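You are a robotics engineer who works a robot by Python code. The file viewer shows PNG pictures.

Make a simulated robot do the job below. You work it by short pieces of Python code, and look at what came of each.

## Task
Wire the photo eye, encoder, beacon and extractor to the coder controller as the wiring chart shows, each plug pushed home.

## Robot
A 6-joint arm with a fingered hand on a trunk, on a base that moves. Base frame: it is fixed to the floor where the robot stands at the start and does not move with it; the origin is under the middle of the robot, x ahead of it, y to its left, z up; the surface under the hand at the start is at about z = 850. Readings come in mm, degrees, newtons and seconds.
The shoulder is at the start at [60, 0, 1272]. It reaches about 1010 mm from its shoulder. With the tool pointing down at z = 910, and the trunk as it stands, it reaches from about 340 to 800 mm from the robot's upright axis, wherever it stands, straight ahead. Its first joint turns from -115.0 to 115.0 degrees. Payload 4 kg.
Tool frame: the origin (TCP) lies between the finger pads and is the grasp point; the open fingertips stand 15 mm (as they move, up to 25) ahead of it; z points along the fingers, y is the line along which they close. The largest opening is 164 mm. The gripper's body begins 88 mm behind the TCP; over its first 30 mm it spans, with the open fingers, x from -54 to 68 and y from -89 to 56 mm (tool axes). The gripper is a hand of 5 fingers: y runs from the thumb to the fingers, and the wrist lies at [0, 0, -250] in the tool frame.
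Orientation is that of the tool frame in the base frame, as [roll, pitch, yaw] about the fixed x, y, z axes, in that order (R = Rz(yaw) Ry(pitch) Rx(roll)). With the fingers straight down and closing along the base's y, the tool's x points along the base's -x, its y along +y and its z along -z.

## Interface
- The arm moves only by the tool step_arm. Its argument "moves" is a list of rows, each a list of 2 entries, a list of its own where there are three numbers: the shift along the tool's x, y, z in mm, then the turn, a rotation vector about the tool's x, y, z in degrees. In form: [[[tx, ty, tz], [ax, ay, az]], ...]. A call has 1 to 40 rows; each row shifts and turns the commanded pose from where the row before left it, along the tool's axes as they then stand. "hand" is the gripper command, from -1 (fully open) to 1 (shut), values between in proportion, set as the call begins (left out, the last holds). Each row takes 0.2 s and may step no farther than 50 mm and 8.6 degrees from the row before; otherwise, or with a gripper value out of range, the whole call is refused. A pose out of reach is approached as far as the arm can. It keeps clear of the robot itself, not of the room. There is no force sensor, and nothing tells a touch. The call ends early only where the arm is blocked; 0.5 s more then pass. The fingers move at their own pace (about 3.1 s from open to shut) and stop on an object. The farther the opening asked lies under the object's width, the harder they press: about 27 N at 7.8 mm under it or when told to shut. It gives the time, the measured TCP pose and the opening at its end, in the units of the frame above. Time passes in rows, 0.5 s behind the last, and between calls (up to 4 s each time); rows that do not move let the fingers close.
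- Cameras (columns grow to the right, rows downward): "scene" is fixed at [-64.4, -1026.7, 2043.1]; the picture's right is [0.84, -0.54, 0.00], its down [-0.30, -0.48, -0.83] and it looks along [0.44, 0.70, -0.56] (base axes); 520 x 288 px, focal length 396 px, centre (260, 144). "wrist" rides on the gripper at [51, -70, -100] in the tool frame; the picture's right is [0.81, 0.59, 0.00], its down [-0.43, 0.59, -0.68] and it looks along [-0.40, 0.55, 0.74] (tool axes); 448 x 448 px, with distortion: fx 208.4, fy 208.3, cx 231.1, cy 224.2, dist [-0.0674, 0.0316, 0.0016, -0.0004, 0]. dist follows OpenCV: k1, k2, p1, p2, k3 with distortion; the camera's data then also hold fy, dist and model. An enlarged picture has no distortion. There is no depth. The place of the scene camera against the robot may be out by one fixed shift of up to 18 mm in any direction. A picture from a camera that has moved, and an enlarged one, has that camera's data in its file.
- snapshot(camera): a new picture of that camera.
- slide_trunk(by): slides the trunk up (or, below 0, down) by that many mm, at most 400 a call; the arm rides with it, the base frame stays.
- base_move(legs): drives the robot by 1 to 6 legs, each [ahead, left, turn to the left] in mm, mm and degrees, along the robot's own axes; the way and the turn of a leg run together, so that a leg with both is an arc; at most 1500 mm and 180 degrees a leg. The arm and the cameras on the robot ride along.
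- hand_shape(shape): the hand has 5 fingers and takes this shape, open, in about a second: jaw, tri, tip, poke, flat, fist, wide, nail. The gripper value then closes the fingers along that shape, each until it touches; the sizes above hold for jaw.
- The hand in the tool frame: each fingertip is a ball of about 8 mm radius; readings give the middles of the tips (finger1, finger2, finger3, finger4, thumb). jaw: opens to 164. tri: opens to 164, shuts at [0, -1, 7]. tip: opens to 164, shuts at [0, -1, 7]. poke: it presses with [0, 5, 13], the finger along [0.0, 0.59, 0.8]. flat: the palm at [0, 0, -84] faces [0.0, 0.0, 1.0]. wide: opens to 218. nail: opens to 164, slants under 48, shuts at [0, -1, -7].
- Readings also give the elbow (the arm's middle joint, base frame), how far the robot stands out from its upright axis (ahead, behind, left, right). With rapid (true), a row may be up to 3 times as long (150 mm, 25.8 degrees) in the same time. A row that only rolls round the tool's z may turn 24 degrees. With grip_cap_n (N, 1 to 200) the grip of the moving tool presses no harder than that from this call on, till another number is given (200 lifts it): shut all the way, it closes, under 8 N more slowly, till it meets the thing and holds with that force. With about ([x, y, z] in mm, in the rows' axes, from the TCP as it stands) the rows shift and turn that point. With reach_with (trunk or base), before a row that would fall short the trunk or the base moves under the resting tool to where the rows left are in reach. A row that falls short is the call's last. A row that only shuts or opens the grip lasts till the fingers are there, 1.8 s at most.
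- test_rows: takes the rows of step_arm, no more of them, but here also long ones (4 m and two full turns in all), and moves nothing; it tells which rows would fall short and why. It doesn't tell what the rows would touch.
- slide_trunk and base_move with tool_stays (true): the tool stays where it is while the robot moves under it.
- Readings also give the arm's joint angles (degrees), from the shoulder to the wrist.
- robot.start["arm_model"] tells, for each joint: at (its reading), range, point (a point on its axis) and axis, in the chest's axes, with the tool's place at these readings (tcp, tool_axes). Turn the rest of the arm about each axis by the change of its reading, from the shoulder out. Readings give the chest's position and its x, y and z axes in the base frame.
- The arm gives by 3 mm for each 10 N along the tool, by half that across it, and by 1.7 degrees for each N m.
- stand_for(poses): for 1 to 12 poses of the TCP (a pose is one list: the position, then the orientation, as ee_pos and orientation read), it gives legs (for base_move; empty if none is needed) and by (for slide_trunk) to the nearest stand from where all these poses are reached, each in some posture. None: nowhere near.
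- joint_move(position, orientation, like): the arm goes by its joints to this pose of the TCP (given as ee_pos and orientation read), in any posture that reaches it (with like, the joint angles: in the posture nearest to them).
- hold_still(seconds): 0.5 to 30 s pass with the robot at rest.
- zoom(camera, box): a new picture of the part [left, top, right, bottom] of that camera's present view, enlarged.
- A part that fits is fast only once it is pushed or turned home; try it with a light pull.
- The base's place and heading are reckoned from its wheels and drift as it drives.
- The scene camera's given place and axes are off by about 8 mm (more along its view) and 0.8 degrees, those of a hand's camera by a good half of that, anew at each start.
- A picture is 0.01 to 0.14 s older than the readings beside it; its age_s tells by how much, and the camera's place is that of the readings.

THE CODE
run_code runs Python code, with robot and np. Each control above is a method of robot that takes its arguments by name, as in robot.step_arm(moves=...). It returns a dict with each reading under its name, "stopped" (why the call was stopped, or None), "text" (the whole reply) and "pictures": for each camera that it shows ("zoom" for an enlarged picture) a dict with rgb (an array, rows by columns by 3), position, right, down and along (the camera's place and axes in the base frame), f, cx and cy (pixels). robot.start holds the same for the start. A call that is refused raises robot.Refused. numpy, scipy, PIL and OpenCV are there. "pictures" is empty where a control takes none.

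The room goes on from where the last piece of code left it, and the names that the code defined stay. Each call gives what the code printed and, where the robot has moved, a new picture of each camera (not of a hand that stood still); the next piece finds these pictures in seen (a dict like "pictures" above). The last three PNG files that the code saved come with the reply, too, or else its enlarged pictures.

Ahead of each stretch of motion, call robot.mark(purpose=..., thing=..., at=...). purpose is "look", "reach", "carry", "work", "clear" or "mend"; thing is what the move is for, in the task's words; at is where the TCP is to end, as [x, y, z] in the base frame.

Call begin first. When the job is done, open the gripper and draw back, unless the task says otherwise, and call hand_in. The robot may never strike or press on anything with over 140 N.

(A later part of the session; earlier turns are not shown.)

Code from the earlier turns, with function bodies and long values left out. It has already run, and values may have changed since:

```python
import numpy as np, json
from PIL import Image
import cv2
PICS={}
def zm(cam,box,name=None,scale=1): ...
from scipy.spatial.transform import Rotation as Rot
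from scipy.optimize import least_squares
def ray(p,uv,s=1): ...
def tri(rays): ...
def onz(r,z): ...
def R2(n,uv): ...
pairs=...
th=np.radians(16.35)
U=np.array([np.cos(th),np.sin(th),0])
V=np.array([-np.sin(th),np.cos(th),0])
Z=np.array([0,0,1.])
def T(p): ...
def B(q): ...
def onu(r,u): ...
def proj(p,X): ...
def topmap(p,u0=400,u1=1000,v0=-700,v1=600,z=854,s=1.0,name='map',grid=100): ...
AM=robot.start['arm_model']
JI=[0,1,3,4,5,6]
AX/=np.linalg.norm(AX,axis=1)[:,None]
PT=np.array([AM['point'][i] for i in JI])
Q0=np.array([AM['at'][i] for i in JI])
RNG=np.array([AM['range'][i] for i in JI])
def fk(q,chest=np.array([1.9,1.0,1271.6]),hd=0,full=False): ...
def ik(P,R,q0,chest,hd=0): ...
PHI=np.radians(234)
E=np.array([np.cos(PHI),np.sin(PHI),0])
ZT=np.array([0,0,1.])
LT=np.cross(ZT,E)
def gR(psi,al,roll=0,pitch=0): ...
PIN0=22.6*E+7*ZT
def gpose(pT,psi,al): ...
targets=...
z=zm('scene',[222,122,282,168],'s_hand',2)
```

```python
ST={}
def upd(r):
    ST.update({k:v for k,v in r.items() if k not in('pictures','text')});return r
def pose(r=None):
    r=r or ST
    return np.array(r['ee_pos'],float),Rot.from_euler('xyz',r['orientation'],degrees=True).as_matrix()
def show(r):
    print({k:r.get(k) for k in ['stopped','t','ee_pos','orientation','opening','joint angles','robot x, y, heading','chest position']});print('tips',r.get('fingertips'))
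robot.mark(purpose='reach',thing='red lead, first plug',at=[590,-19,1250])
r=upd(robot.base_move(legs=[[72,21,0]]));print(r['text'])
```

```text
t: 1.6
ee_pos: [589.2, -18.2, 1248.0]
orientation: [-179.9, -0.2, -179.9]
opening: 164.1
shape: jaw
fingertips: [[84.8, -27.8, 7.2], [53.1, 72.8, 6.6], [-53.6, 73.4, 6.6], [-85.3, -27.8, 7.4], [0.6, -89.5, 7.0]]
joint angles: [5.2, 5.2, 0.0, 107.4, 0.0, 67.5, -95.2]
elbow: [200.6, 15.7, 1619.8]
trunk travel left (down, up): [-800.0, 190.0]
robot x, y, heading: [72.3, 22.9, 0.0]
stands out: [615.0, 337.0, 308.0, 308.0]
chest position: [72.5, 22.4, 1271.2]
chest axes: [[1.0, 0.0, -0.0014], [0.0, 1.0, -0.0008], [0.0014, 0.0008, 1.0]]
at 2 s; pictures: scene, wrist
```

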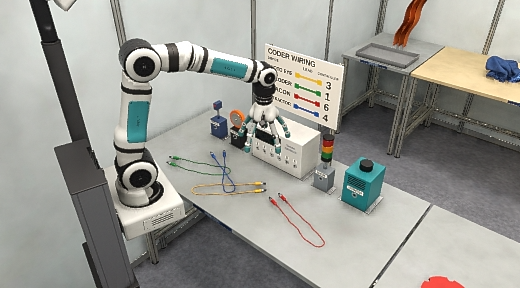

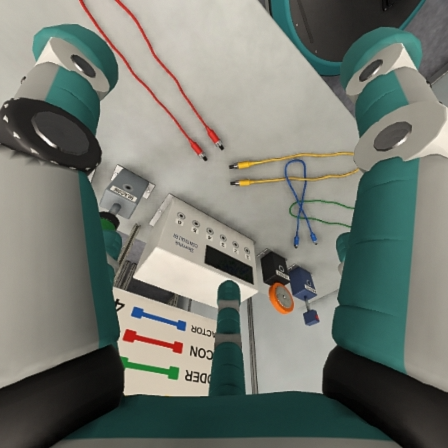

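```python
from scipy import ndimage as ndi
SOCK={n:B(np.array([865,v,915.7])) for n,v in dict(pe=429,enc=275,s1=115.5,s2=68.3,s3=21,s4=-26,s5=-73.6,s6=-120.8,be=-269.6,ex=-440).items()}
p0=robot.start['pictures']['wrist'];P_,R_=pose(robot.start)
print(R_.T@(p0['position']-P_),(R_.T@np.c_[p0['right'],p0['down'],p0['along']]).T.round(4).tolist())
def camR(p): return np.c_[p['right'],p['down'],p['along']]
# corrections of each camera in its own frame: translation, rotvec
CAL={'wrist':np.zeros(6),'scene':np.zeros(6)}
def cor(p,cam,c=None):
    c=CAL[cam] if c is None else c
    u,_,vt=np.linalg.svd(camR(p));R0=u@vt
    R=R0@Rot.from_rotvec(c[3:]).as_matrix();q=dict(p)
    q['position']=np.array(p['position'])+R0@c[:3];q['right'],q['down'],q['along']=R.T;return q
def snap(cam): return robot.snapshot(camera=cam)['pictures'][cam]
def zat(cam,X,full,size=None,name=None,scale=2):
    uv=proj(cor(full,cam),X)[0];H,W=full['rgb'].shape[:2]
    w=size or W/6;h=w*H/W
    l=np.clip(uv[0]-w/2,0,W-w);t=np.clip(uv[1]-h/2,0,H-h)
    return zm(cam,[l,t,l+w,t+h],name,scale)
def blob(z,uv,rad):
    g=z['rgb'].astype(float).max(2);gs=ndi.gaussian_filter(g,rad*0.35)
    yy,xx=np.mgrid[:g.shape[0],:g.shape[1]];d=np.hypot(xx+.5-uv[0],yy+.5-uv[1])
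    sc=ndi.gaussian_filter(g,rad*1.6)-gs;sc[d>rad*3]=-1e9
    y,x=np.unravel_index(sc.argmax(),g.shape);d=np.hypot(xx-x,yy-y)
    g=ndi.gaussian_filter(g,0.7)
    lo=np.median(g[d<rad*.4]);hi=np.percentile(g[(d>rad*.9)&(d<rad*1.7)],60)
    lab,n=ndi.label((g<(lo+hi)/2));m=ndi.binary_fill_holes(lab==lab[y,x])
    if m.sum()>8*rad*rad or lab[y,x]==0:
        # ring of a dark box: take the filled grey ring
        hi=np.percentile(g[d<rad*3],85);lab,n=ndi.label((g>(lo+hi)/2)&(d<rad*4));
        ms=[ndi.binary_fill_holes(lab==i) for i in range(1,n+1)];ms=[k for k in ms if k[y,x]]
        if not ms: return None,None
        m=max(ms,key=lambda k:k.sum())
    return np.array([xx[m].mean()+.5,yy[m].mean()+.5]),m
OBS=[]
def meta(z): return {k:v for k,v in z.items() if k!='rgb'}
def see_sockets(cam,names,view,store=True):
    full=snap(cam);tiles=[];out={}
    for n in names:
        z=zat(cam,SOCK[n],full);zc=cor(z,cam);uv=proj(zc,SOCK[n])[0]
        rad=5*z['f']/((SOCK[n]-zc['position'])@zc['along'])
        c,m=blob(z,uv,rad)
        im=z['rgb'].copy();cc=uv if c is None else c
        k=rad*4;M=np.array([[100/k,0,100-(cc[0]-.5)*100/k],[0,100/k,100-(cc[1]-.5)*100/k]])
        t=cv2.warpAffine(im,M,(200,200),flags=cv2.INTER_CUBIC)
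        if c is not None:
            mm=cv2.warpAffine(m.astype(np.uint8)*255,M,(200,200))>127
            t[mm^ndi.binary_erosion(mm)]=(255,0,0);t[99:102,99:102]=(255,255,0)
            out[n]=(z,c)
            if store: OBS.append(dict(cam=cam,view=view,name=n,z=meta(z),uv=c))
            print(n,'px off',(c-uv).round(1),'on panel',T(onu(ray(zc,c),SOCK[n]@U)))
        cv2.putText(t,n,(3,15),0,.6,(255,0,255),2);tiles.append(t)
    while len(tiles)%5: tiles.append(np.zeros((200,200,3),np.uint8))
    Image.fromarray(np.vstack([np.hstack(tiles[i:i+5]) for i in range(0,len(tiles),5)])).save('sock_'+cam+'.png')
    return out
_=see_sockets('wrist',['pe','enc','s1','s2','s3','s4','s5','s6','be'],'w1')
_=see_sockets('scene',['pe','enc','s1','s2','s3','s4','s5','s6','be','ex'],'s')
W1=snap('wrist')
z=zat('wrist',B(np.array([680,-165,859])),W1,name='w1_red')
```

```text
[ 51.92 -69.08 -99.58] [[0.8086, 0.5885, -0.0011], [-0.4338, 0.5948, -0.6767], [-0.3977, 0.5477, 0.7361]]
pe px off [4.5 3. ] on panel [865.   433.49 916.24]
s1 px off [3.6 0. ] on panel [865.   118.13 914.36]
s2 px off [ 3.4 -0.6] on panel [865.    70.57 914.05]
s3 px off [ 3.7 -0.9] on panel [865.    23.24 913.75]
s4 px off [ 3.  -1.6] on panel [865.   -24.43 913.63]
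s5 px off [ 3.8 -1.8] on panel [865.   -71.86 913.24]
s6 px off [ 4.  -2.2] on panel [ 865.   -119.28  913.01]
be px off [ 4.2 -4. ] on panel [ 865.   -269.13  912.09]
pe px off [ 9.  11.8] on panel [865.   418.01 907.59]
s1 px off [4.7 6.7] on panel [865.   110.28 911.24]
s2 px off [4. 6.] on panel [865.    63.92 911.73]
s3 px off [3. 5.] on panel [865.    17.71 912.25]
s4 px off [2.4 4.1] on panel [865.   -28.61 912.86]
s5 px off [1. 3.] on panel [865.   -74.75 913.29]
s6 px off [0.1 1.9] on panel [ 865.   -120.96  913.92]
be px off [-3.1 -1.5] on panel [ 865.   -266.83  915.66]
ex px off [-2.9 -3.6] on panel [ 865.   -437.39  917.51]
at 2 s; pictures: sock_wrist.png, sock_scene.png, w1_red.png
```

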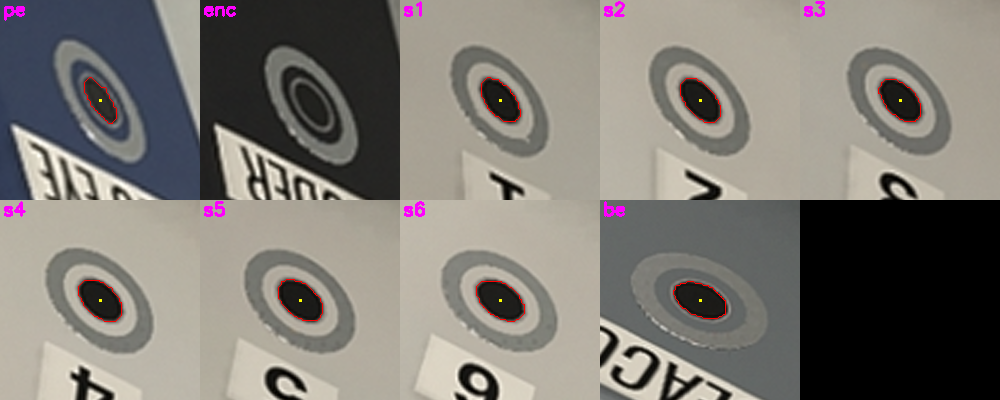

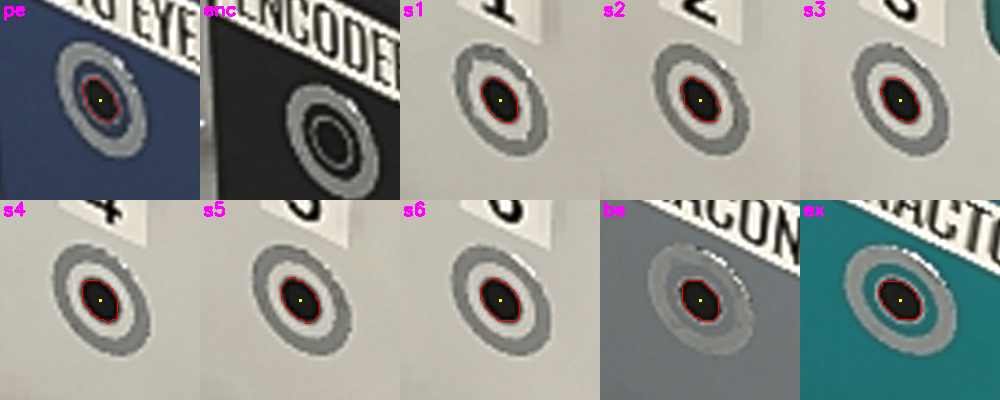

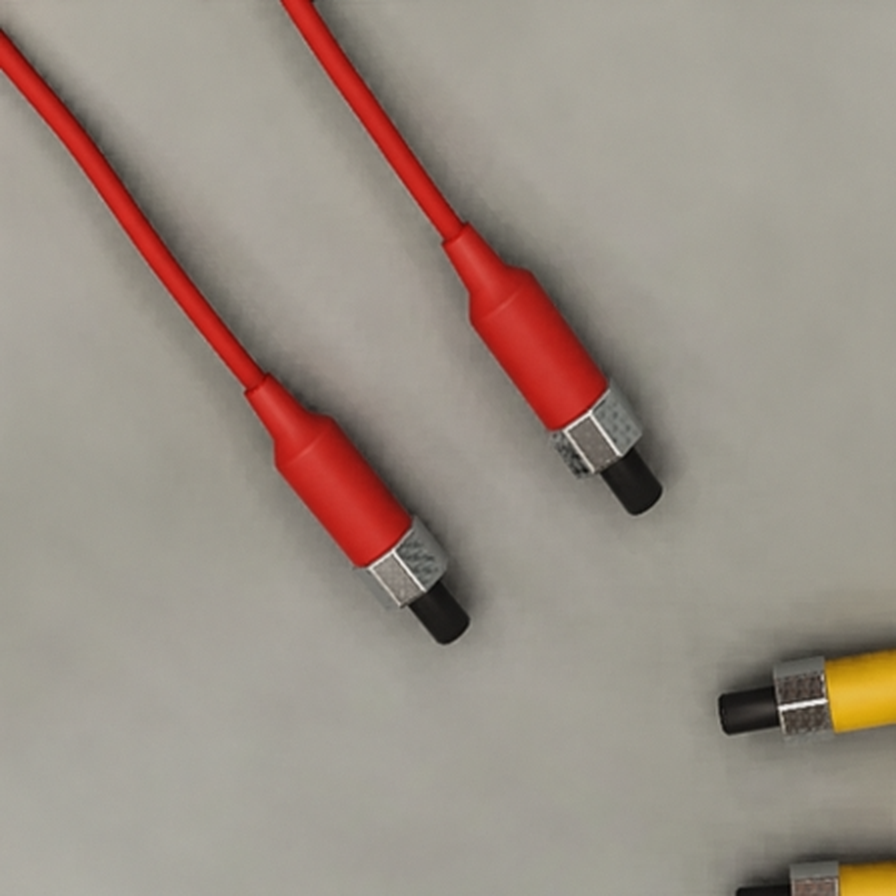

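```python
blob0=blob
def ringblob(z,uv,rad):
    g=ndi.gaussian_filter(z['rgb'].astype(float).min(2),0.7)
    yy,xx=np.mgrid[:g.shape[0],:g.shape[1]];d=np.hypot(xx+.5-uv[0],yy+.5-uv[1])
    best=None
    lo=np.percentile(g[d<rad*3],20);hi=np.percentile(g[d<rad*3],85)
    for thr in [(lo+min(hi,140))/2]:
        lab,n=ndi.label(g>thr)
        for i in range(1,n+1):
            k=lab==i
            if k.sum()<3*rad*rad or k.sum()>30*rad*rad: continue
            m=ndi.binary_fill_holes(k)
            if m.sum()<1.4*k.sum(): continue
            c=np.array([xx[m].mean()+.5,yy[m].mean()+.5])
            if best is None or np.linalg.norm(c-uv)<np.linalg.norm(best[0]-uv): best=(c,m)
    return best or (None,None)
def see_sockets(cam,names,view,store=True):
    full=snap(cam);tiles=[];out={}
    for n in names:
        d=np.linalg.norm(SOCK[n]-full['position'])
        z=zat(cam,SOCK[n],full,size=max(full['rgb'].shape[1]/6,full['f']*60/d));zc=cor(z,cam);uv=proj(zc,SOCK[n])[0]
        rad=5*z['f']/((SOCK[n]-zc['position'])@zc['along'])
        c,m=(ringblob if n in('enc','pe') else blob)(z,uv,rad)
        im=z['rgb'].copy();cc=uv if c is None else c
        k=rad*4;M=np.array([[100/k,0,100-(cc[0]-.5)*100/k],[0,100/k,100-(cc[1]-.5)*100/k]])
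        t=cv2.warpAffine(im,M,(200,200),flags=cv2.INTER_CUBIC)
        if c is not None:
            mm=cv2.warpAffine(m.astype(np.uint8)*255,M,(200,200))>127
            t[mm^ndi.binary_erosion(mm)]=(255,0,0);t[99:102,99:102]=(255,255,0)
            out[n]=(z,c)
            if store:
                OBS[:]=[o for o in OBS if not(o['view']==view and o['name']==n)]
                OBS.append(dict(cam=cam,view=view,name=n,z=meta(z),uv=c))
            print(n,'px off',(c-uv).round(1),'on panel',T(onu(ray(zc,c),SOCK[n]@U)))
        cv2.putText(t,n,(3,15),0,.6,(255,0,255),2);tiles.append(t)
    while len(tiles)%5: tiles.append(np.zeros((200,200,3),np.uint8))
    Image.fromarray(np.vstack([np.hstack(tiles[i:i+5]) for i in range(0,len(tiles),5)])).save('sock_'+cam+'.png')
    return out
_=see_sockets('wrist',['pe','enc'],'w1');_=see_sockets('scene',['pe','enc'],'s')
for k,a in {'r1tip':(453,634),'r1nut':(421,588),'r1nb':(386,545),'r1be':(302,440),'r1tail':(257,383),'r2tip':(645,505),'r2tail':(455,233)}.items(): print(k,T(onz(R2('w1_red',a),859)))
def jq(): 
    j=ST['joint angles'];return np.array([j[i] for i in JI])
def chest(): return np.array(ST['chest position'])
AL=57
P,R=gpose((700,-186,859),72,AL);f=np.cos(np.radians(72))*U+np.sin(np.radians(72))*V
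P1=P+110*Z-20*f
q1,e=ik(P1,R,np.array([20,75,70,-123,-73,71.]),chest());print(q1,e,P1)
for s in np.linspace(0,1,11):
    p,r,pts=fk(jq()*(1-s)+q1*s,chest(),full=True);print(round(s,1),T(p),T(r[:,2]),'wrist',T(pts[4]))
```

```text
pe px off [4.4 3.5] on panel [865.   433.13 916.74]
enc px off [3.6 1.8] on panel [865.   278.15 915.63]
pe px off [ 9.3 11.5] on panel [865.   417.49 908.1 ]
enc px off [7.5 9.4] on panel [865.   266.2  909.75]
r1tip [ 712.29 -143.63  859.  ]
r1nut [ 707.76 -154.64  859.  ]
r1nb [ 704.27 -165.52  859.  ]
r1be [ 695.94 -190.74  859.  ]
r1tail [ 691.55 -203.72  859.  ]
r2tip [ 664.28 -127.56  859.  ]
r2tail [ 643.54 -187.86  859.  ]
[  21.09   62.01   76.15 -125.89  -77.3    76.19] 4.067543730360712e-13 [723.66   5.02 991.77]
0.0 [ 558.39 -184.71 1250.41] [-0.  0. -1.] wrist [ 558.53 -184.94 1500.41]
0.1 [ 611.93 -268.73 1234.18] [ 0.13 -0.24 -0.96] wrist [ 579.81 -207.85 1474.51]
0.2 [ 668.69 -336.42 1229.85] [ 0.28 -0.42 -0.86] wrist [ 598.5  -231.31 1445.55]
0.3 [ 727.15 -380.3  1229.08] [ 0.45 -0.5  -0.74] wrist [ 614.33 -255.01 1413.68]
0.4 [ 782.57 -397.09 1223.24] [ 0.62 -0.47 -0.62] wrist [ 627.07 -278.62 1379.08]
0.5 [ 827.68 -387.95 1205.8 ] [ 0.76 -0.34 -0.54] wrist [ 636.53 -301.79 1341.97]
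0.6 [ 854.35 -357.93 1174.11] [ 0.85 -0.14 -0.51] wrist [ 642.56 -324.17 1302.58]
0.7 [ 855.71 -314.95 1130.05] [ 0.84  0.12 -0.52] wrist [ 645.06 -345.37 1261.19]
0.8 [ 828.18 -268.32 1079.47] [ 0.74  0.39 -0.55] wrist [ 643.97 -365.04 1218.08]
0.9 [ 772.83 -227.15 1030.59] [ 0.53  0.62 -0.57] wrist [ 639.29 -382.8  1173.55]
1.0 [ 695.81 -198.9   991.77] [ 0.26  0.8  -0.54] wrist [ 631.08 -398.31 1127.95]
at 2 s; pictures: sock_wrist.png, sock_scene.png
```

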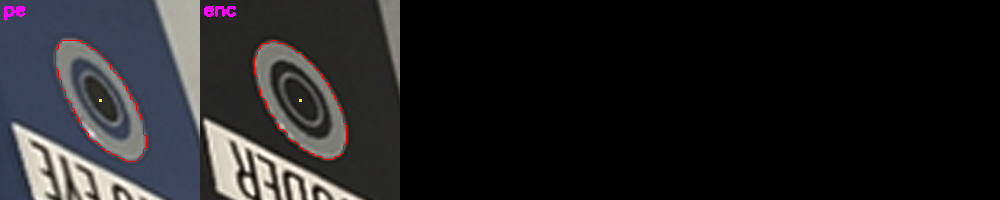

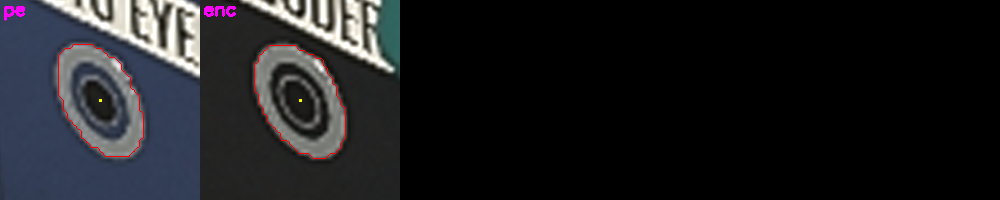

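```python
TIPS0=np.array(robot.start['fingertips'])
for pT,psi in [((660,-200,1010),35),((650,-200,1010),45),((640,-200,1010),55),((640,-190,1020),40)]:
    P1,R1=gpose(pT,psi,AL)
    q1,e=ik(P1,R1,np.array([15,60,90,-80,-50,60.]),chest());print(pT,psi,q1,round(e,2))
    mx=[]
    for s in np.linspace(0,1,11):
        p,r=fk(jq()*(1-s)+q1*s,chest());tp=np.array([T(p+r@t) for t in TIPS0]);i=tp[:,0].argmax();mx.append((int(tp[i,0]),int(tp[i,2]),int(tp[:,2].min())))
    print(mx)
```

```text
(660, -200, 1010) 35 [ 23.37  40.37 113.69 -92.84 -54.04  67.43] 0.0
[(632, 1242, 1242), (666, 1215, 1199), (697, 1204, 1167), (725, 1201, 1137), (748, 1201, 1108), (766, 1196, 1083), (777, 1184, 1061), (780, 1161, 1036), (775, 1130, 1000), (759, 1093, 975), (731, 1052, 967)]
(650, -200, 1010) 45 [  24.83   42.8   108.37 -104.38  -59.69   69.9 ] 0.0
[(632, 1242, 1242), (670, 1218, 1200), (705, 1211, 1171), (737, 1214, 1145), (764, 1217, 1118), (785, 1214, 1094), (797, 1200, 1071), (799, 1175, 1047), (790, 1140, 1006), (768, 1097, 977), (730, 1052, 967)]
(640, -200, 1010) 55 [  25.47   45.44  102.68 -114.13  -65.77   71.14] 0.0
[(632, 1242, 1242), (674, 1221, 1201), (714, 1219, 1175), (751, 1227, 1153), (782, 1233, 1130), (806, 1231, 1106), (818, 1216, 1081), (819, 1188, 1058), (805, 1148, 1013), (775, 1101, 979), (726, 1052, 967)]
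(640, -190, 1020) 40 [ 24.47  38.58 114.93 -98.52 -56.78  67.78] 0.0
[(632, 1242, 1242), (666, 1216, 1199), (696, 1207, 1169), (724, 1207, 1141), (747, 1208, 1114), (765, 1205, 1089), (775, 1193, 1068), (777, 1171, 1045), (769, 1140, 1008), (749, 1102, 983), (716, 1062, 977)]
at 2 s; pictures: none, as the robot has not moved
```

```python
def rpy(R): return Rot.from_matrix(R).as_euler('xyz',degrees=True).tolist()
P1,R1=gpose((655,-205,1005),40,AL)
q1,e=ik(P1,R1,np.array([15,60,90,-80,-50,60.]),chest());print(q1,P1)
robot.mark(purpose='reach',thing='red lead, first plug',at=P1.tolist())
r=upd(robot.joint_move(position=P1.tolist(),orientation=rpy(R1),like=[q1[0],q1[1],0,*q1[2:]]));print(r['text'])
```

```text
[ 24.66  42.52 110.24 -99.15 -56.98  68.64] [ 689.79   -6.97 1027.77]
t: 6.9
ee_pos: [690.2, -6.8, 1027.2]
orientation: [129.0, -29.3, 124.6]
opening: 164.1
shape: jaw
fingertips: [[86.3, -28.2, 6.6], [53.1, 72.8, 6.6], [-53.6, 73.4, 6.6], [-86.5, -28.3, 7.3], [0.6, -89.5, 7.0]]
joint angles: [24.6, 42.1, 0.0, 110.7, -99.0, -56.7, 68.4]
elbow: [375.9, -90.6, 1508.6]
trunk travel left (down, up): [-800.0, 190.0]
robot x, y, heading: [72.3, 22.9, 0.0]
stands out: [713.0, 337.0, 308.0, 308.0]
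chest position: [73.6, 21.2, 1272.1]
chest axes: [[1.0, 0.0, -0.0016], [0.0, 1.0, -0.0001], [0.0016, 0.0001, 1.0]]
at 7 s; pictures: scene, wrist
```

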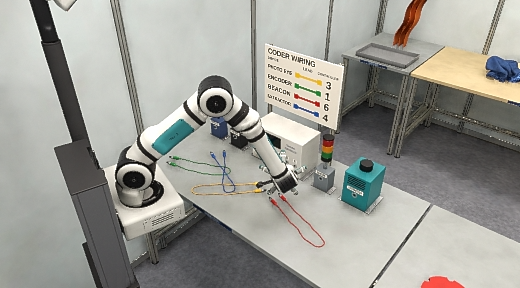

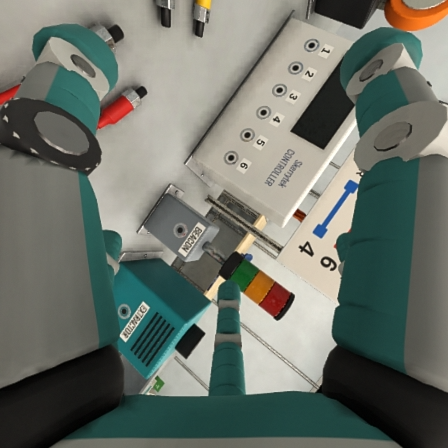

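```python
def mount():
    p=snap('wrist');P_,R_=pose();return R_.T@(p['position']-P_),(R_.T@camR(p)).T
print(mount())
_=see_sockets('wrist',['s1','s2','s3','s4','s5','s6','be','ex'],'w2')
NAMES=['pe','enc','s1','s2','s3','s4','s5','s6','be','ex']
VOFF={}
def ba(verbose=True,sp=0.4,sr=0.07):
    views=sorted({o['view'] for o in OBS if o['cam']=='wrist'})
    def unpack(x):
        cw,cs=x[:6],x[6:12];u0,dth,z0,pitch,v3=x[12:17];vo=dict(zip(['pe','enc','be','ex'],x[17:21]))
        for i in range(1,7): vo['s%d'%i]=v3-(i-3)*pitch
        S={n:B(np.array([u0+dth*v,v,z0])) for n,v in vo.items()}
        return cw,cs,S,{v:x[21+6*i:27+6*i] for i,v in enumerate(views)}
    def f(x):
        cw,cs,S,vo=unpack(x);res=[]
        for o in OBS:
            c=cw+vo[o['view']] if o['cam']=='wrist' else cs
            zc=cor(o['z'],o['cam'],c);X=S[o['name']]
            d=np.linalg.norm(X-zc['position'])
            e=(proj(zc,X)[0]-o['uv'])/o['z']['f']*((X-zc['position'])@zc['along'])
            res+=list(e/(0.3 if o['cam']=='scene' else 0.08+d*0.0003))
        res+=list(cw[:3]/3)+list(cw[3:]/np.radians(.4))+list(cs[:3]/12)+list(cs[3:]/np.radians(.7))
        for v in views: res+=list(vo[v][:3]/sp)+list(vo[v][3:]/np.radians(sr))
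        return np.array(res)
    x0=np.r_[np.zeros(12),865,0,915,47.2,21,429,275,-270,-440,np.zeros(6*len(views))]
    s=least_squares(f,x0,x_scale='jac');cw,cs,S,vo=unpack(s.x)
    sd=np.sqrt(np.diag(np.linalg.inv(s.jac.T@s.jac)))
    if verbose:
        print('wrist',cw[:3],np.degrees(cw[3:]),'sd',sd[:3],np.degrees(sd[3:6]));print('scene',cs[:3],np.degrees(cs[3:]))
        print('u0,dth(deg),z0,pitch,v3',s.x[12],np.degrees(s.x[13]),s.x[14:21],'sd',sd[12:21])
        print('rms',np.sqrt(np.mean(s.fun[:2*len(OBS)]**2)),'max',np.abs(s.fun[:2*len(OBS)]).max())
        for v in views: print(v,vo[v][:3],np.degrees(vo[v][3:]))
    CAL['wrist']=cw;CAL['scene']=cs;SOCK.update(S);VOFF.update(vo);return s
s=ba()
```

```text
(array([ 51.28, -70.23, -99.31]), array([[ 0.81,  0.59, -0.  ],
       [-0.43,  0.59, -0.68],
       [-0.4 ,  0.55,  0.73]]))
s1 px off [ 24.6 -28.8] on panel [865.   126.17 916.92]
s2 px off [ 20.8 -25. ] on panel [865.    77.68 916.63]
s3 px off [ 17.6 -22.2] on panel [865.    29.31 916.29]
s4 px off [ 13.8 -18.7] on panel [865.   -19.18 915.9 ]
s5 px off [ 11.5 -17.4] on panel [865.   -67.53 915.56]
s6 px off [  8.8 -14.6] on panel [ 865.   -115.85  915.37]
be px off [-0.5 -7.5] on panel [ 865.   -267.95  914.25]
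ex px off [-16.6   9.7] on panel [ 865.   -445.83  913.05]
wrist [3.86 0.94 3.14] [ 0.15  0.04 -0.49] sd [2.1  1.18 2.58] [0.19 0.21 0.11]
scene [  4.61   3.2  -10.73] [ 0.25 -0.43  0.23]
u0,dth(deg),z0,pitch,v3 852.5492128347114 -0.38354416068516467 [ 923.85   46.08   20.15  418.31  267.75 -263.4  -433.67] sd [2.94 0.   2.5  0.21 1.24 3.34 2.38 1.01 1.52]
rms 0.2060499980127261 max 0.43147265445111105
w1 [ 0.03 -0.03  0.05] [ 0.02  0.   -0.01]
w2 [0.04 0.05 0.  ] [-0.02  0.   -0.  ]
at 7 s; pictures: sock_wrist.png
```

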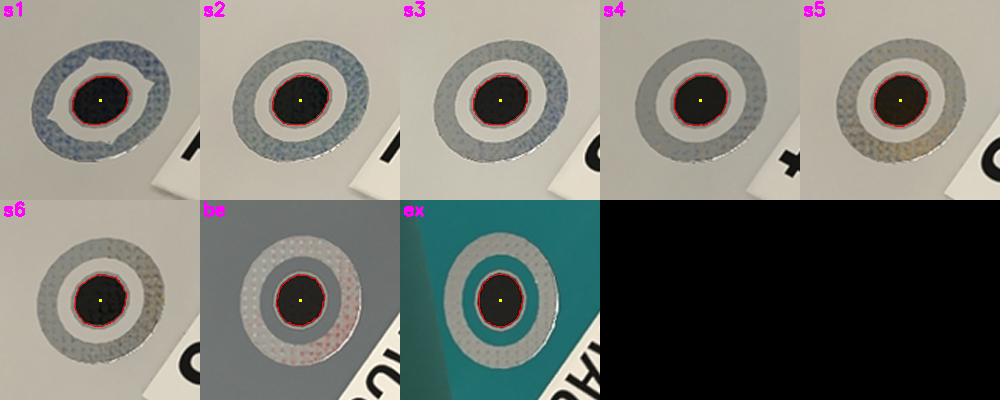

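```python
W2=snap('wrist')
z=zm('wrist',[85,60,165,140],'w2_red',2)
z=zm('wrist',[145,0,225,80],'w2_yel',2)
z=zm('wrist',[130,140,230,240],'w2_fl',2)
```

```text
at 7 s; pictures: w2_red.png, w2_yel.png, w2_fl.png
```

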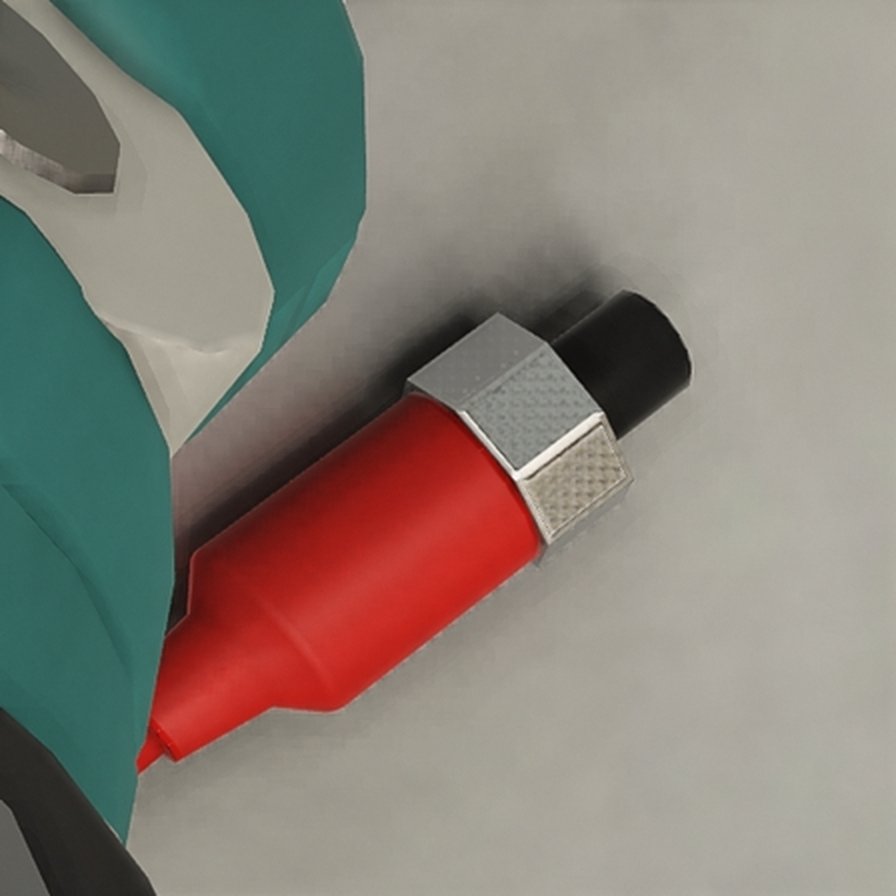

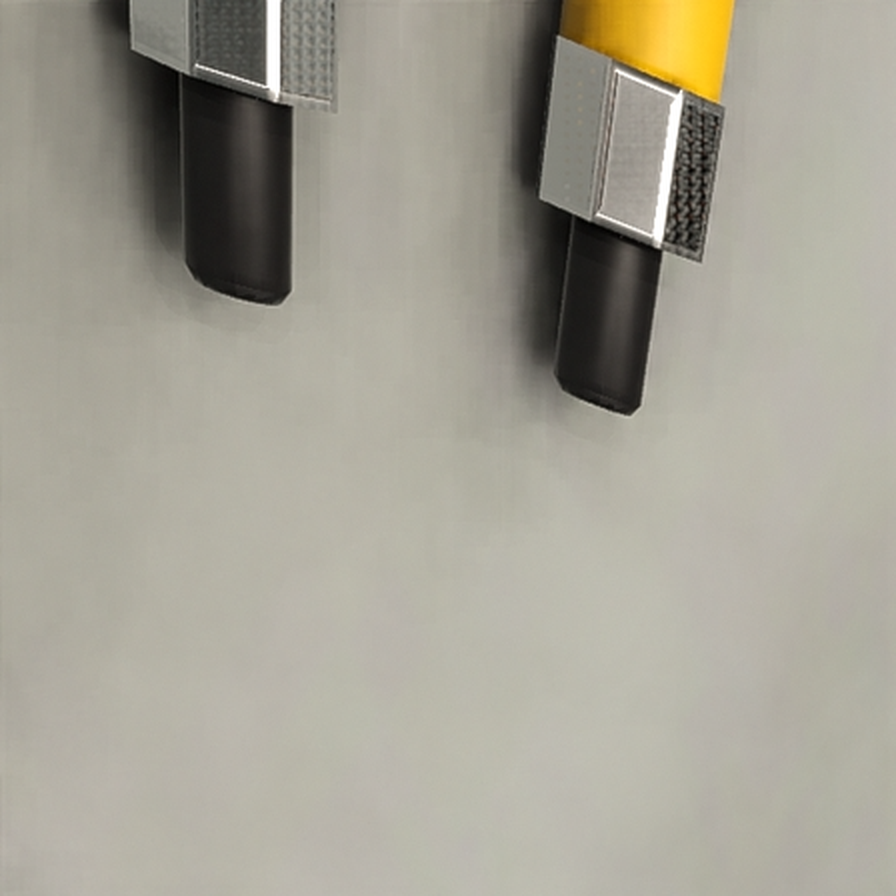

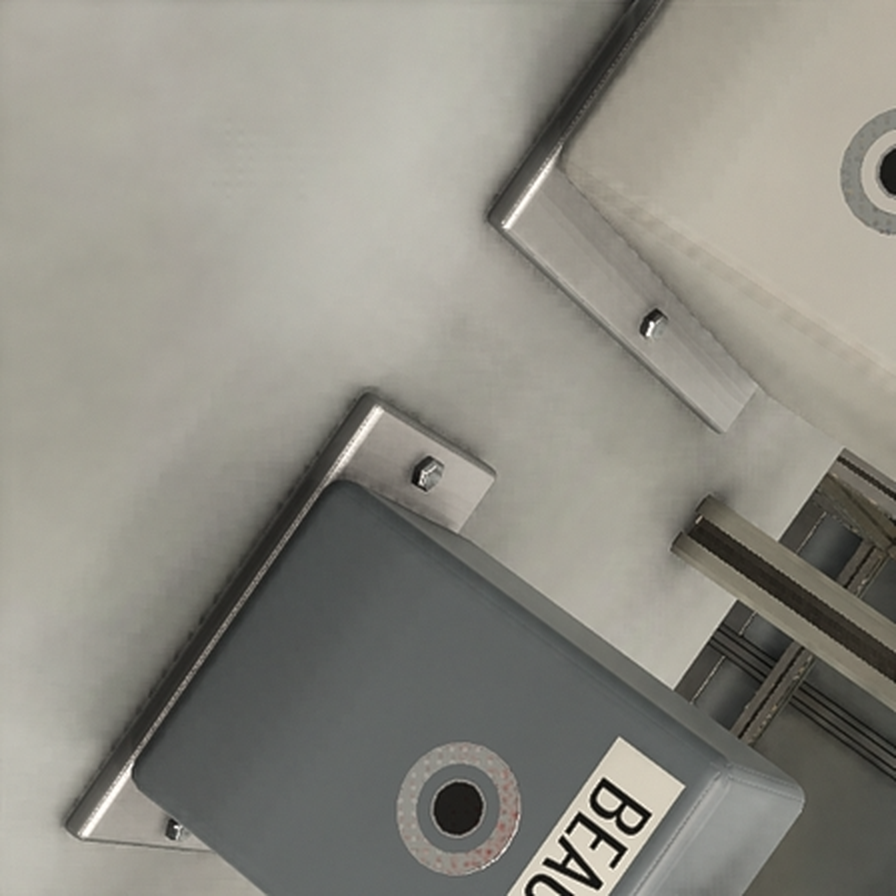

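```python
def chroma(rgb,col):
    r,g,b=[ndi.gaussian_filter(rgb[...,i].astype(float),0.6) for i in range(3)]
    return {'r':r-np.maximum(g,b),'y':np.minimum(r,g*1.25)-b-8,'g':g-np.maximum(r,b)*1.0,'b':b-np.maximum(r,g)}[col]
def crossings(S,ok):
    pts=[]
    a,b=S[:,:-1],S[:,1:];m=(a*b<0)&ok[:,:-1]&ok[:,1:];y,x=np.nonzero(m);pts.append(np.c_[x+.5+a[m]/(a[m]-b[m]),y+.5])
    a,b=S[:-1],S[1:];m=(a*b<0)&ok[:-1]&ok[1:];y,x=np.nonzero(m);pts.append(np.c_[x+.5,y+.5+a[m]/(a[m]-b[m])])
    return np.vstack(pts)
def edges(z,col):
    rgb=z['rgb'];C=chroma(rgb,col);mx=ndi.maximum_filter(C,5);mn=ndi.minimum_filter(C,5)
    hsv=cv2.cvtColor(cv2.GaussianBlur(rgb,(0,0),0.8),cv2.COLOR_RGB2HSV).astype(float)
    teal=(hsv[...,0]>78)&(hsv[...,0]<98)&(hsv[...,1]>110)&(hsv[...,2]>35)
    teal=ndi.binary_dilation(ndi.binary_opening(teal,iterations=2),iterations=3)
    lvl={'r':45,'y':60,'g':28,'b':30}[col]
    ec=crossings(C-(mx+mn)/2,(mx>lvl)&(mn<0.45*mx)&~teal)
    I=ndi.gaussian_filter(rgb.astype(float).max(2),0.6);mx=ndi.maximum_filter(I,5);mn=ndi.minimum_filter(I,5)
    ep=crossings((mx+mn)/2-I,(mn<55)&(mx-mn>30)&~teal&(ndi.maximum_filter(C,5)<lvl))
    return ec,ep
PROF=dict(rp=4.6,Lp=12.5,Ln=23.,rb=8.2,Lb=49.,rs=4.8,Ls=53.,rt=3.3,Lt=63.)
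ANG=np.linspace(0,2*np.pi,36,endpoint=False)
def rings(tip,a,sr):
    e1=np.cross(a,Z);e1/=np.linalg.norm(e1);e2=np.cross(a,e1)
    return np.vstack([tip-s*a+r*(np.cos(ANG)[:,None]*e1+np.sin(ANG)[:,None]*e2) for s,r in sr])
def hulls(zc,tip,a,pr):
    parts={'pin':[(0,pr['rp']-.7),(.7,pr['rp']),(pr['Lp'],pr['rp'])],'nut':[(pr['Lp'],9.7),(pr['Ln'],9.7)],'body':[(pr['Ln'],pr['rb']),(pr['Lb'],pr['rb']),(pr['Ls'],pr['rs'])],'tail':[(pr['Ls'],pr['rs']),(pr['Lt'],pr['rt'])]}
    out={}
    for k,sr in parts.items():
        p=proj(zc,rings(tip,a,sr));out[k]=p[cv2.convexHull(p.astype(np.float32),returnPoints=False).ravel()]
    return out
def sdist(H,p):
    d=np.roll(H,-1,0)-H;L=np.linalg.norm(d,axis=1);k=L>1e-6;H=H[k];d=d[k]/L[k,None]
    n=np.c_[d[:,1],-d[:,0]]
    if ((H-H.mean(0))*n).sum()<0: n=-n
    return (p@n.T-(H*n).sum(1)).max(1)
def avec(psi,el):
    psi,el=np.radians([psi,el]);return np.cos(el)*(np.cos(psi)*U+np.sin(psi)*V)+np.sin(el)*Z
def fitplug(views,col,x0,free=(),prior=None,gates=(3,2,1.2,.7,.45),save='fit',cal=None):
    """x = tip (table frame), azimuth, elevation"""
    Es=[edges(z,col) for z,c in views];Zc=[cor(z,c,cal if c=='wrist' else None) for z,c in views]
    x=np.r_[x0,[PROF[k] for k in free]].astype(float)
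    def un(x):
        pr=dict(PROF);pr.update(dict(zip(free,x[5:])));return B(x[:3]),avec(x[3],x[4]),pr
    for gate in gates:
        tip,a,pr=un(x);sel=[]
        for zc,(ec,ep) in zip(Zc,Es):
            H=hulls(zc,tip,a,pr);mm=((tip-30*a-zc['position'])@zc['along'])/zc['f'];g=max(gate/mm,1.2)
            front=(zc['position']-tip+20*a)@a>0
            d=np.minimum(sdist(H['body'],ec),sdist(H['tail'],ec));k=np.abs(d)<g
            if front: k&=sdist(H['nut'],ec)>1
            k&=np.linalg.norm(ec-proj(zc,tip-(pr['Lt']+1)*a)[0],axis=1)>3.2/mm
            d2=sdist(H['pin'],ep);k2=(np.abs(d2)<g)&((sdist(H['nut'],ep)>.8/mm)|(front&(np.linalg.norm(ep-proj(zc,tip)[0],axis=1)<np.linalg.norm(ep-proj(zc,tip-pr['Lp']*a)[0],axis=1))))
            sel.append((ec[k],ep[k2],mm))
        def f(x):
            tip,a,pr=un(x);res=[]
            for zc,(ec,ep,mm) in zip(Zc,sel):
                H=hulls(zc,tip,a,pr);w=mm/max(.1,mm*.6)
                res+=[np.minimum(sdist(H['body'],ec),sdist(H['tail'],ec))*w,sdist(H['pin'],ep)*w]
            if prior is not None: res.append(np.array(prior(x))*1.0)
            return np.concatenate(res)
        s=least_squares(f,x,loss='soft_l1',f_scale=1.0,diff_step=None,x_scale=1.0);x=s.x
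    tip,a,pr=un(x);ims=[]
    for (z,c),zc,(ec,ep,mm) in zip(views,Zc,sel):
        im=cv2.resize(z['rgb'],None,fx=2,fy=2,interpolation=cv2.INTER_CUBIC)
        for H in hulls(zc,tip,a,pr).values(): cv2.polylines(im,[((H*2-.5)*16).astype(np.int32)],True,(0,255,255),1,cv2.LINE_AA,4)
        for p in np.vstack([ec,ep]): im[int(p[1]*2),int(p[0]*2)]=(255,0,255)
        c0=proj(zc,tip-28*a)[0]*2;h=60/mm*2;M=np.array([[300/h,0,300-c0[0]*300/h],[0,300/h,300-c0[1]*300/h]])
        ims.append(cv2.warpAffine(im,M,(600,600),flags=cv2.INTER_AREA))
    if save: Image.fromarray(np.hstack(ims)).save(save+'.png')
    print('plug',x[:5].round(2),{k:round(pr[k],2) for k in free},'n',[(len(a_),len(b_)) for a_,b_,_ in sel],'med',round(np.median(np.abs(s.fun)),2))
    return x[:5],pr
def RC(n,uv,cam='wrist'): return ray(cor(PICS[n],cam),uv,2)
tip,e=tri([RC('w1_red',(453,634)),RC('w2_red',(655,335))]);tail,e2=tri([RC('w1_red',(257,383)),RC('w2_red',(160,735))]);print(T(tip),e,T(tail),e2,np.linalg.norm(tip-tail))
d=T(tip)-T(tail)
xr1,pr=fitplug([(PICS['w1_red'],'wrist'),(PICS['w2_red'],'wrist')],'r',np.r_[T(tip),np.degrees(np.arctan2(d[1],d[0])),0],free=('rp','Ln','rb','Lb','rs','Ls','rt'))
```

```text
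[ 711.77 -140.2   857.71] [np.float64(0.09198278600170705), np.float64(0.09198278600173194)] [ 689.04 -200.58  864.19] [np.float64(0.25633829413582365), np.float64(0.25633829413587883)] 64.84670251101308
plug [ 710.1  -140.35  860.37   72.36    0.54] {'rp': np.float64(4.29), 'Ln': np.float64(24.03), 'rb': np.float64(7.64), 'Lb': np.float64(49.28), 'rs': np.float64(4.48), 'Ls': np.float64(53.35), 'rt': np.float64(3.41)} n [(335, 85), (639, 171)] med 0.34
at 7 s; pictures: fit.png
```

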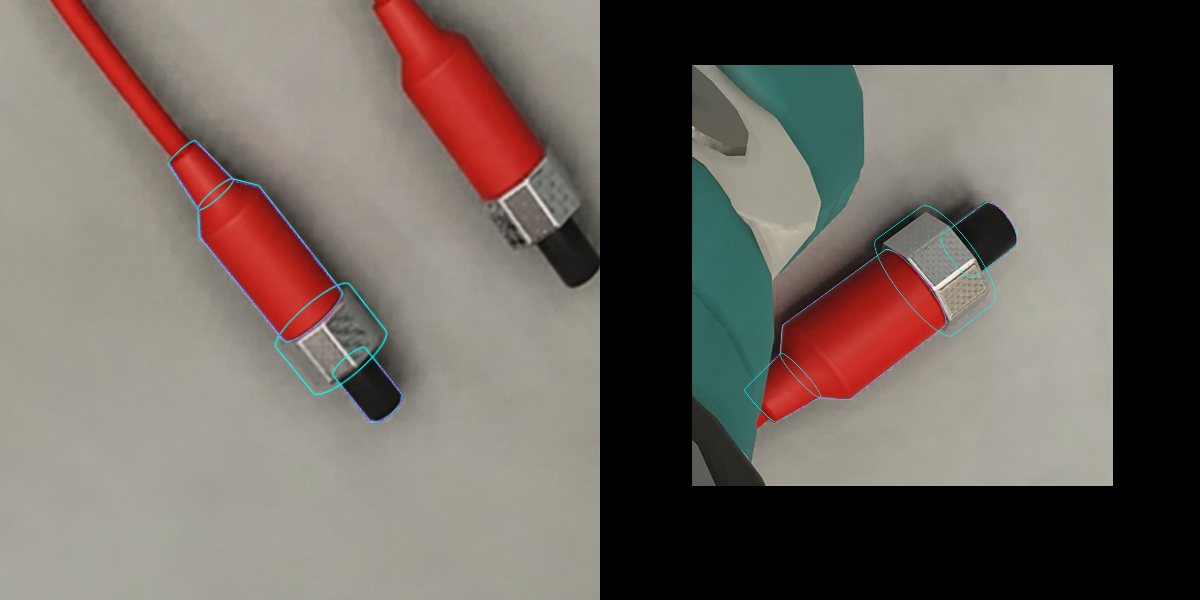

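```python
PROF.update({k:float(pr[k]) for k in pr});PROF['Lp']=13.0
from scipy.spatial.transform import Slerp
CMD=[P1.copy(),R1.copy()]
def rows_from(poses):
    P,R=CMD;rows=[]
    for p,r in poses:
        rows.append([(R.T@(p-P)).tolist(),np.degrees(Rot.from_matrix(R.T@r).as_rotvec()).tolist()]);P,R=p,r
    return rows
def plan(wps,v=32,w=6.0,blend=40,nmin=2,ref=None):
    ref=PIN0 if ref is None else ref
    Ps=[CMD[0]+CMD[1]@ref]+[p+r@ref for p,r in wps];Rs=Rot.from_matrix([CMD[1]]+[r for p,r in wps])
    seg=[max(np.linalg.norm(Ps[i+1]-Ps[i])/v,np.degrees((Rs[i].inv()*Rs[i+1]).magnitude())/w,1e-3) for i in range(len(wps))]
    t=np.r_[0,np.cumsum(seg)];Ps=np.array(Ps);sl=Slerp(t,Rs)
    lin=lambda s:np.array([np.interp(s,t,Ps[:,k]) for k in range(3)])
    n=max(nmin,int(np.ceil(t[-1]+min(2,t[-1]))))
    vel=np.minimum(np.minimum(np.arange(n)+1,n-np.arange(n)),3).astype(float);ss=np.cumsum(vel)/vel.sum()*t[-1]
    out=[]
    for s in ss:
        s=min(s,t[-1]);h=min(blend/v,s,t[-1]-s)
        p=np.mean([lin(x) for x in np.linspace(s-h,s+h,9)],axis=0)
        r=sl(np.clip(np.linspace(s-h,s+h,9),0,t[-1])).mean().as_matrix();out.append((p-r@ref,r))
    return out
def run(poses,hand=None,pad=0,**kw):
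    poses=list(poses)+[poses[-1]]*pad
    rows=rows_from(poses)
    if hand is not None: kw['hand']=float(hand)
    r=upd(robot.step_arm(moves=rows,**kw))
    CMD[0],CMD[1]=poses[-1][0].copy(),poses[-1][1].copy()
    P,R=pose();print('t',r['t'],'stopped',r['stopped'],'err',T(P-CMD[0]),'rot',np.degrees(Rot.from_matrix(R@CMD[1].T).as_rotvec()),'open',r['opening'],'q',r['joint angles'])
    if r['stopped']: print(r['text'])
    return r
def test(poses):
    r=robot.test_rows(moves=rows_from(poses));print(r['text'][:400])
def hv(op): return 1-op/82.
def plugpt(x,s): return B(x[:3])-s*avec(x[3],x[4])
PIN0=30*0.809*E+7*ZT
def tipsT():
    P,R=pose();return np.array([T(P+R@np.array(t)) for t in ST['fingertips']])
pp=T(plugpt(xr1,44));print(pp)
P2,R2_=gpose(pp+[0,0,38],xr1[3],AL)
pl=plan([(P2,R2_)],v=18,w=3.6);print(len(pl));test(pl)
robot.mark(purpose='reach',thing='red lead, first plug',at=gpose(pp,xr1[3],AL)[0].tolist())
r=run(pl,hand=hv(56));print(r['fingertips']);print(tipsT())
```

```text
[ 696.77 -182.28  859.95]
11
every row is in reach
fingertips at the last pose, as now bent (base frame): [[635.0, 52.0, 942.0], [721.0, 84.0, 994.0], [806.0, 48.0, 942.0], [772.0, -7.0, 857.0], [666.0, -4.0, 857.0]]
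t 9.6 stopped None err [ 0.39 -0.2   0.38] rot [-0.05  0.2  -0.25] open 55.0 q [19.2, 69.2, 0.0, 74.3, -123.5, -73.4, 72.5]
[[32.3, -10.7, 7.8], [20.8, 28.2, 6.3], [-20.8, 27.6, 5.6], [-33.1, -11.0, 7.3], [-0.5, -36.7, 6.9]]
[[ 672.29 -153.94  927.02]
 [ 706.73 -152.21  948.43]
 [ 733.99 -175.92  927.8 ]
 [ 715.75 -190.58  894.68]
 [ 675.9  -179.    893.68]]
at 10 s; pictures: scene, wrist
```

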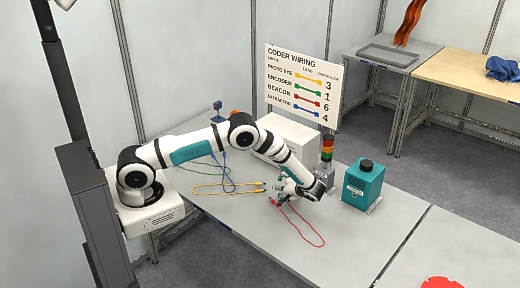

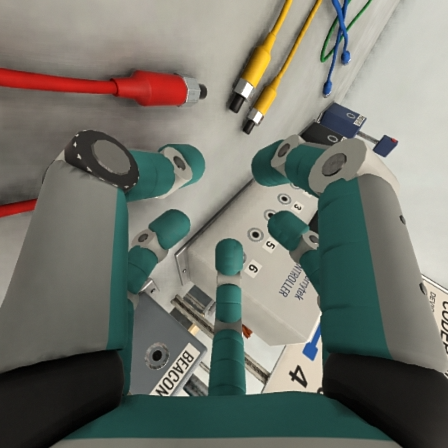

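```python
W3=snap('wrist');S3=snap('scene')
print(proj(cor(W3,'wrist'),[plugpt(xr1,0),plugpt(xr1,63)]))
_=see_sockets('wrist',['s4','s5','be'],'w3')
z=zat('scene',pose()[0]-20*Z,S3,name='s_h3')
z=zm('wrist',[100,120,320,340],'w3_f',2)
```

```text
[[191.14 157.31]
 [121.63 178.65]]
s5 px off [-8.9  7.2] on panel [853.03 -75.25 923.25]
be px off [-15.2  15.4] on panel [ 854.31 -266.59  923.48]
at 10 s; pictures: sock_wrist.png, s_h3.png, w3_f.png
```

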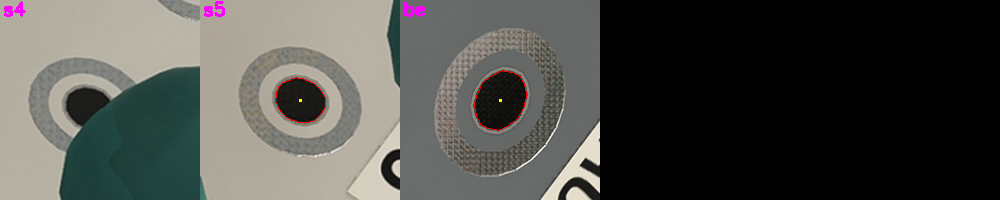

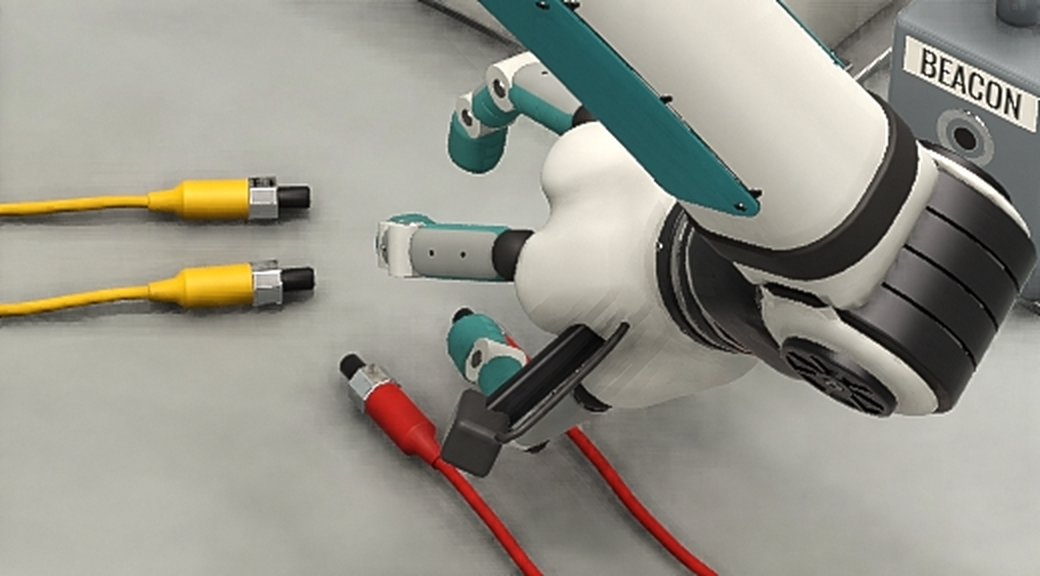

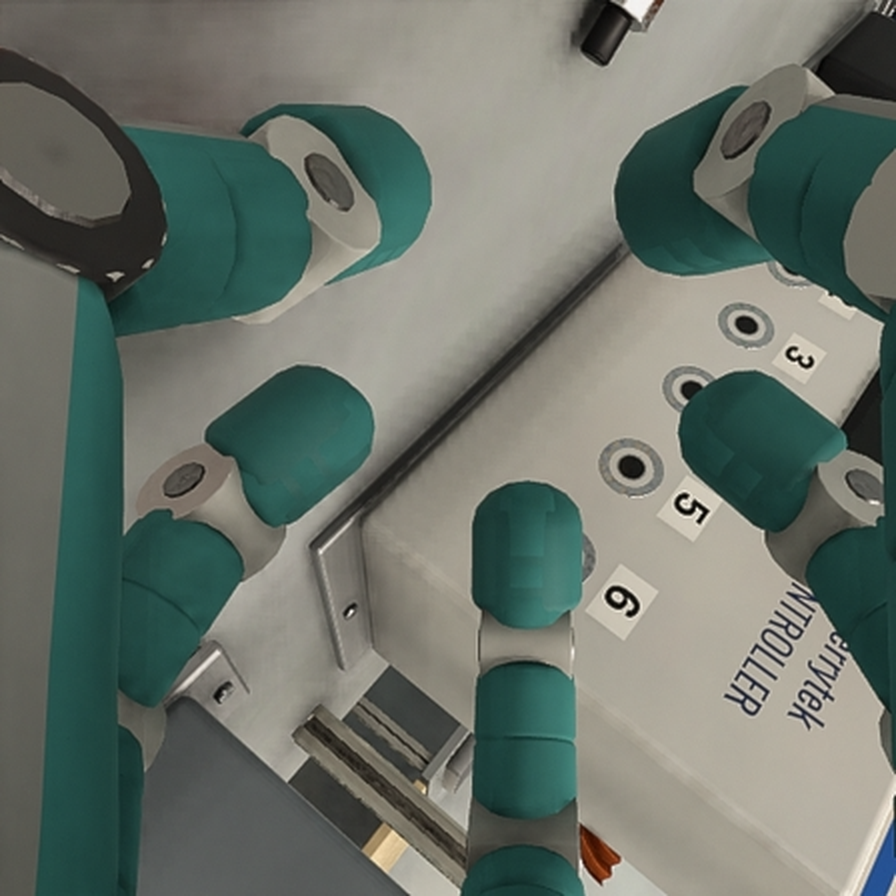

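```python
_=see_sockets('wrist',['s3','s5','be'],'w3')
s=ba()
P,R=pose()
def toolray(r):
    P,R=pose();return R.T@(r[0]-P),R.T@r[1]
def onplane(r,n,d):
    o,v=r;return o+v*(d-o@n)/(v@n)
kn=onplane(toolray(ray(cor(W3,'wrist'),(113,158))),np.array([1,0,0.]),10)
dj=onplane(toolray(RC('w3_f',(329,182))),np.array([1,0,0.]),10)
print('thumb knuckle',kn,'distal joint',dj)
n1=np.array([-np.sin(np.radians(18)),-np.cos(np.radians(18)),0])
print('f1 knuckle',onplane(toolray(ray(cor(W3,'wrist'),(333,164))),n1,10),onplane(toolray(RC('w3_f',(745,130))),n1,10))
for nm,p in [('kn',kn),('dj',dj)]:
    p=p.copy();p[0]=0;print(nm,T(P+R@p))
zc=cor(PICS['w3_f'],'wrist');im=np.array(Image.open('w3_f.png'))
for t in ST['fingertips']:
    X=P+R@np.array(t);uv=proj(zc,X)[0]*2;rr=8*zc['f']*2/((X-zc['position'])@zc['along'])
    cv2.circle(im,tuple(int(a) for a in uv),int(rr),(255,255,0),1);cv2.circle(im,tuple(int(a) for a in uv),2,(255,255,0),-1)
Image.fromarray(im).save('ov.png')
xr1,_=fitplug([(PICS['w1_red'],'wrist'),(PICS['w2_red'],'wrist')],'r',xr1,save=None)
z=zm('wrist',[90,25,220,155],'w3_r2',2)
xr2,_=fitplug([(PICS['w1_red'],'wrist'),(z,'wrist')],'r',[662,-125,860,71,0])
```

```text
s3 px off [-6.8  4.5] on panel [852.41  17.22 923.15]
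s5 px off [-9.   7.2] on panel [853.03 -75.26 923.25]
be px off [-15.2  15.4] on panel [ 854.31 -266.59  923.48]
wrist [ 1.05 -0.28  8.24] [ 0.12 -0.04 -0.45] sd [1.74 0.81 1.31] [0.14 0.18 0.1 ]
scene [ 3.97  3.22 -8.75] [ 0.18 -0.29  0.28]
u0,dth(deg),z0,pitch,v3 857.0525557434954 -0.32302374879363394 [ 919.17   46.1    18.84  416.97  266.46 -264.92 -435.41] sd [1.63 0.   1.49 0.14 0.77 2.08 1.46 0.76 1.16]
rms 0.23672621231081134 max 0.6975941739257829
w1 [-0.01 -0.08 -0.03] [ 0.04 -0.01 -0.02]
w2 [-0.17  0.15 -0.06] [-0.02 -0.03 -0.03]
w3 [ 0.2  -0.07  0.23] [-0.01  0.04  0.04]
thumb knuckle [ 10.   -65.56 -43.17] distal joint [ 10.   -48.38 -17.86]
f1 knuckle [ 55.59 -28.58 -39.37] [ 44.88 -25.1   -8.75]
kn [ 642.64 -225.58  901.72]
dj [ 661.09 -201.28  899.53]
plug [ 714.2  -141.27  856.27   72.26    0.53] {} n [(335, 88), (639, 178)] med 0.4
plug [ 666.16 -126.2   856.01   72.22    0.28] {} n [(332, 97), (688, 21)] med 0.7
at 10 s; pictures: ov.png, w3_r2.png, fit.png
```

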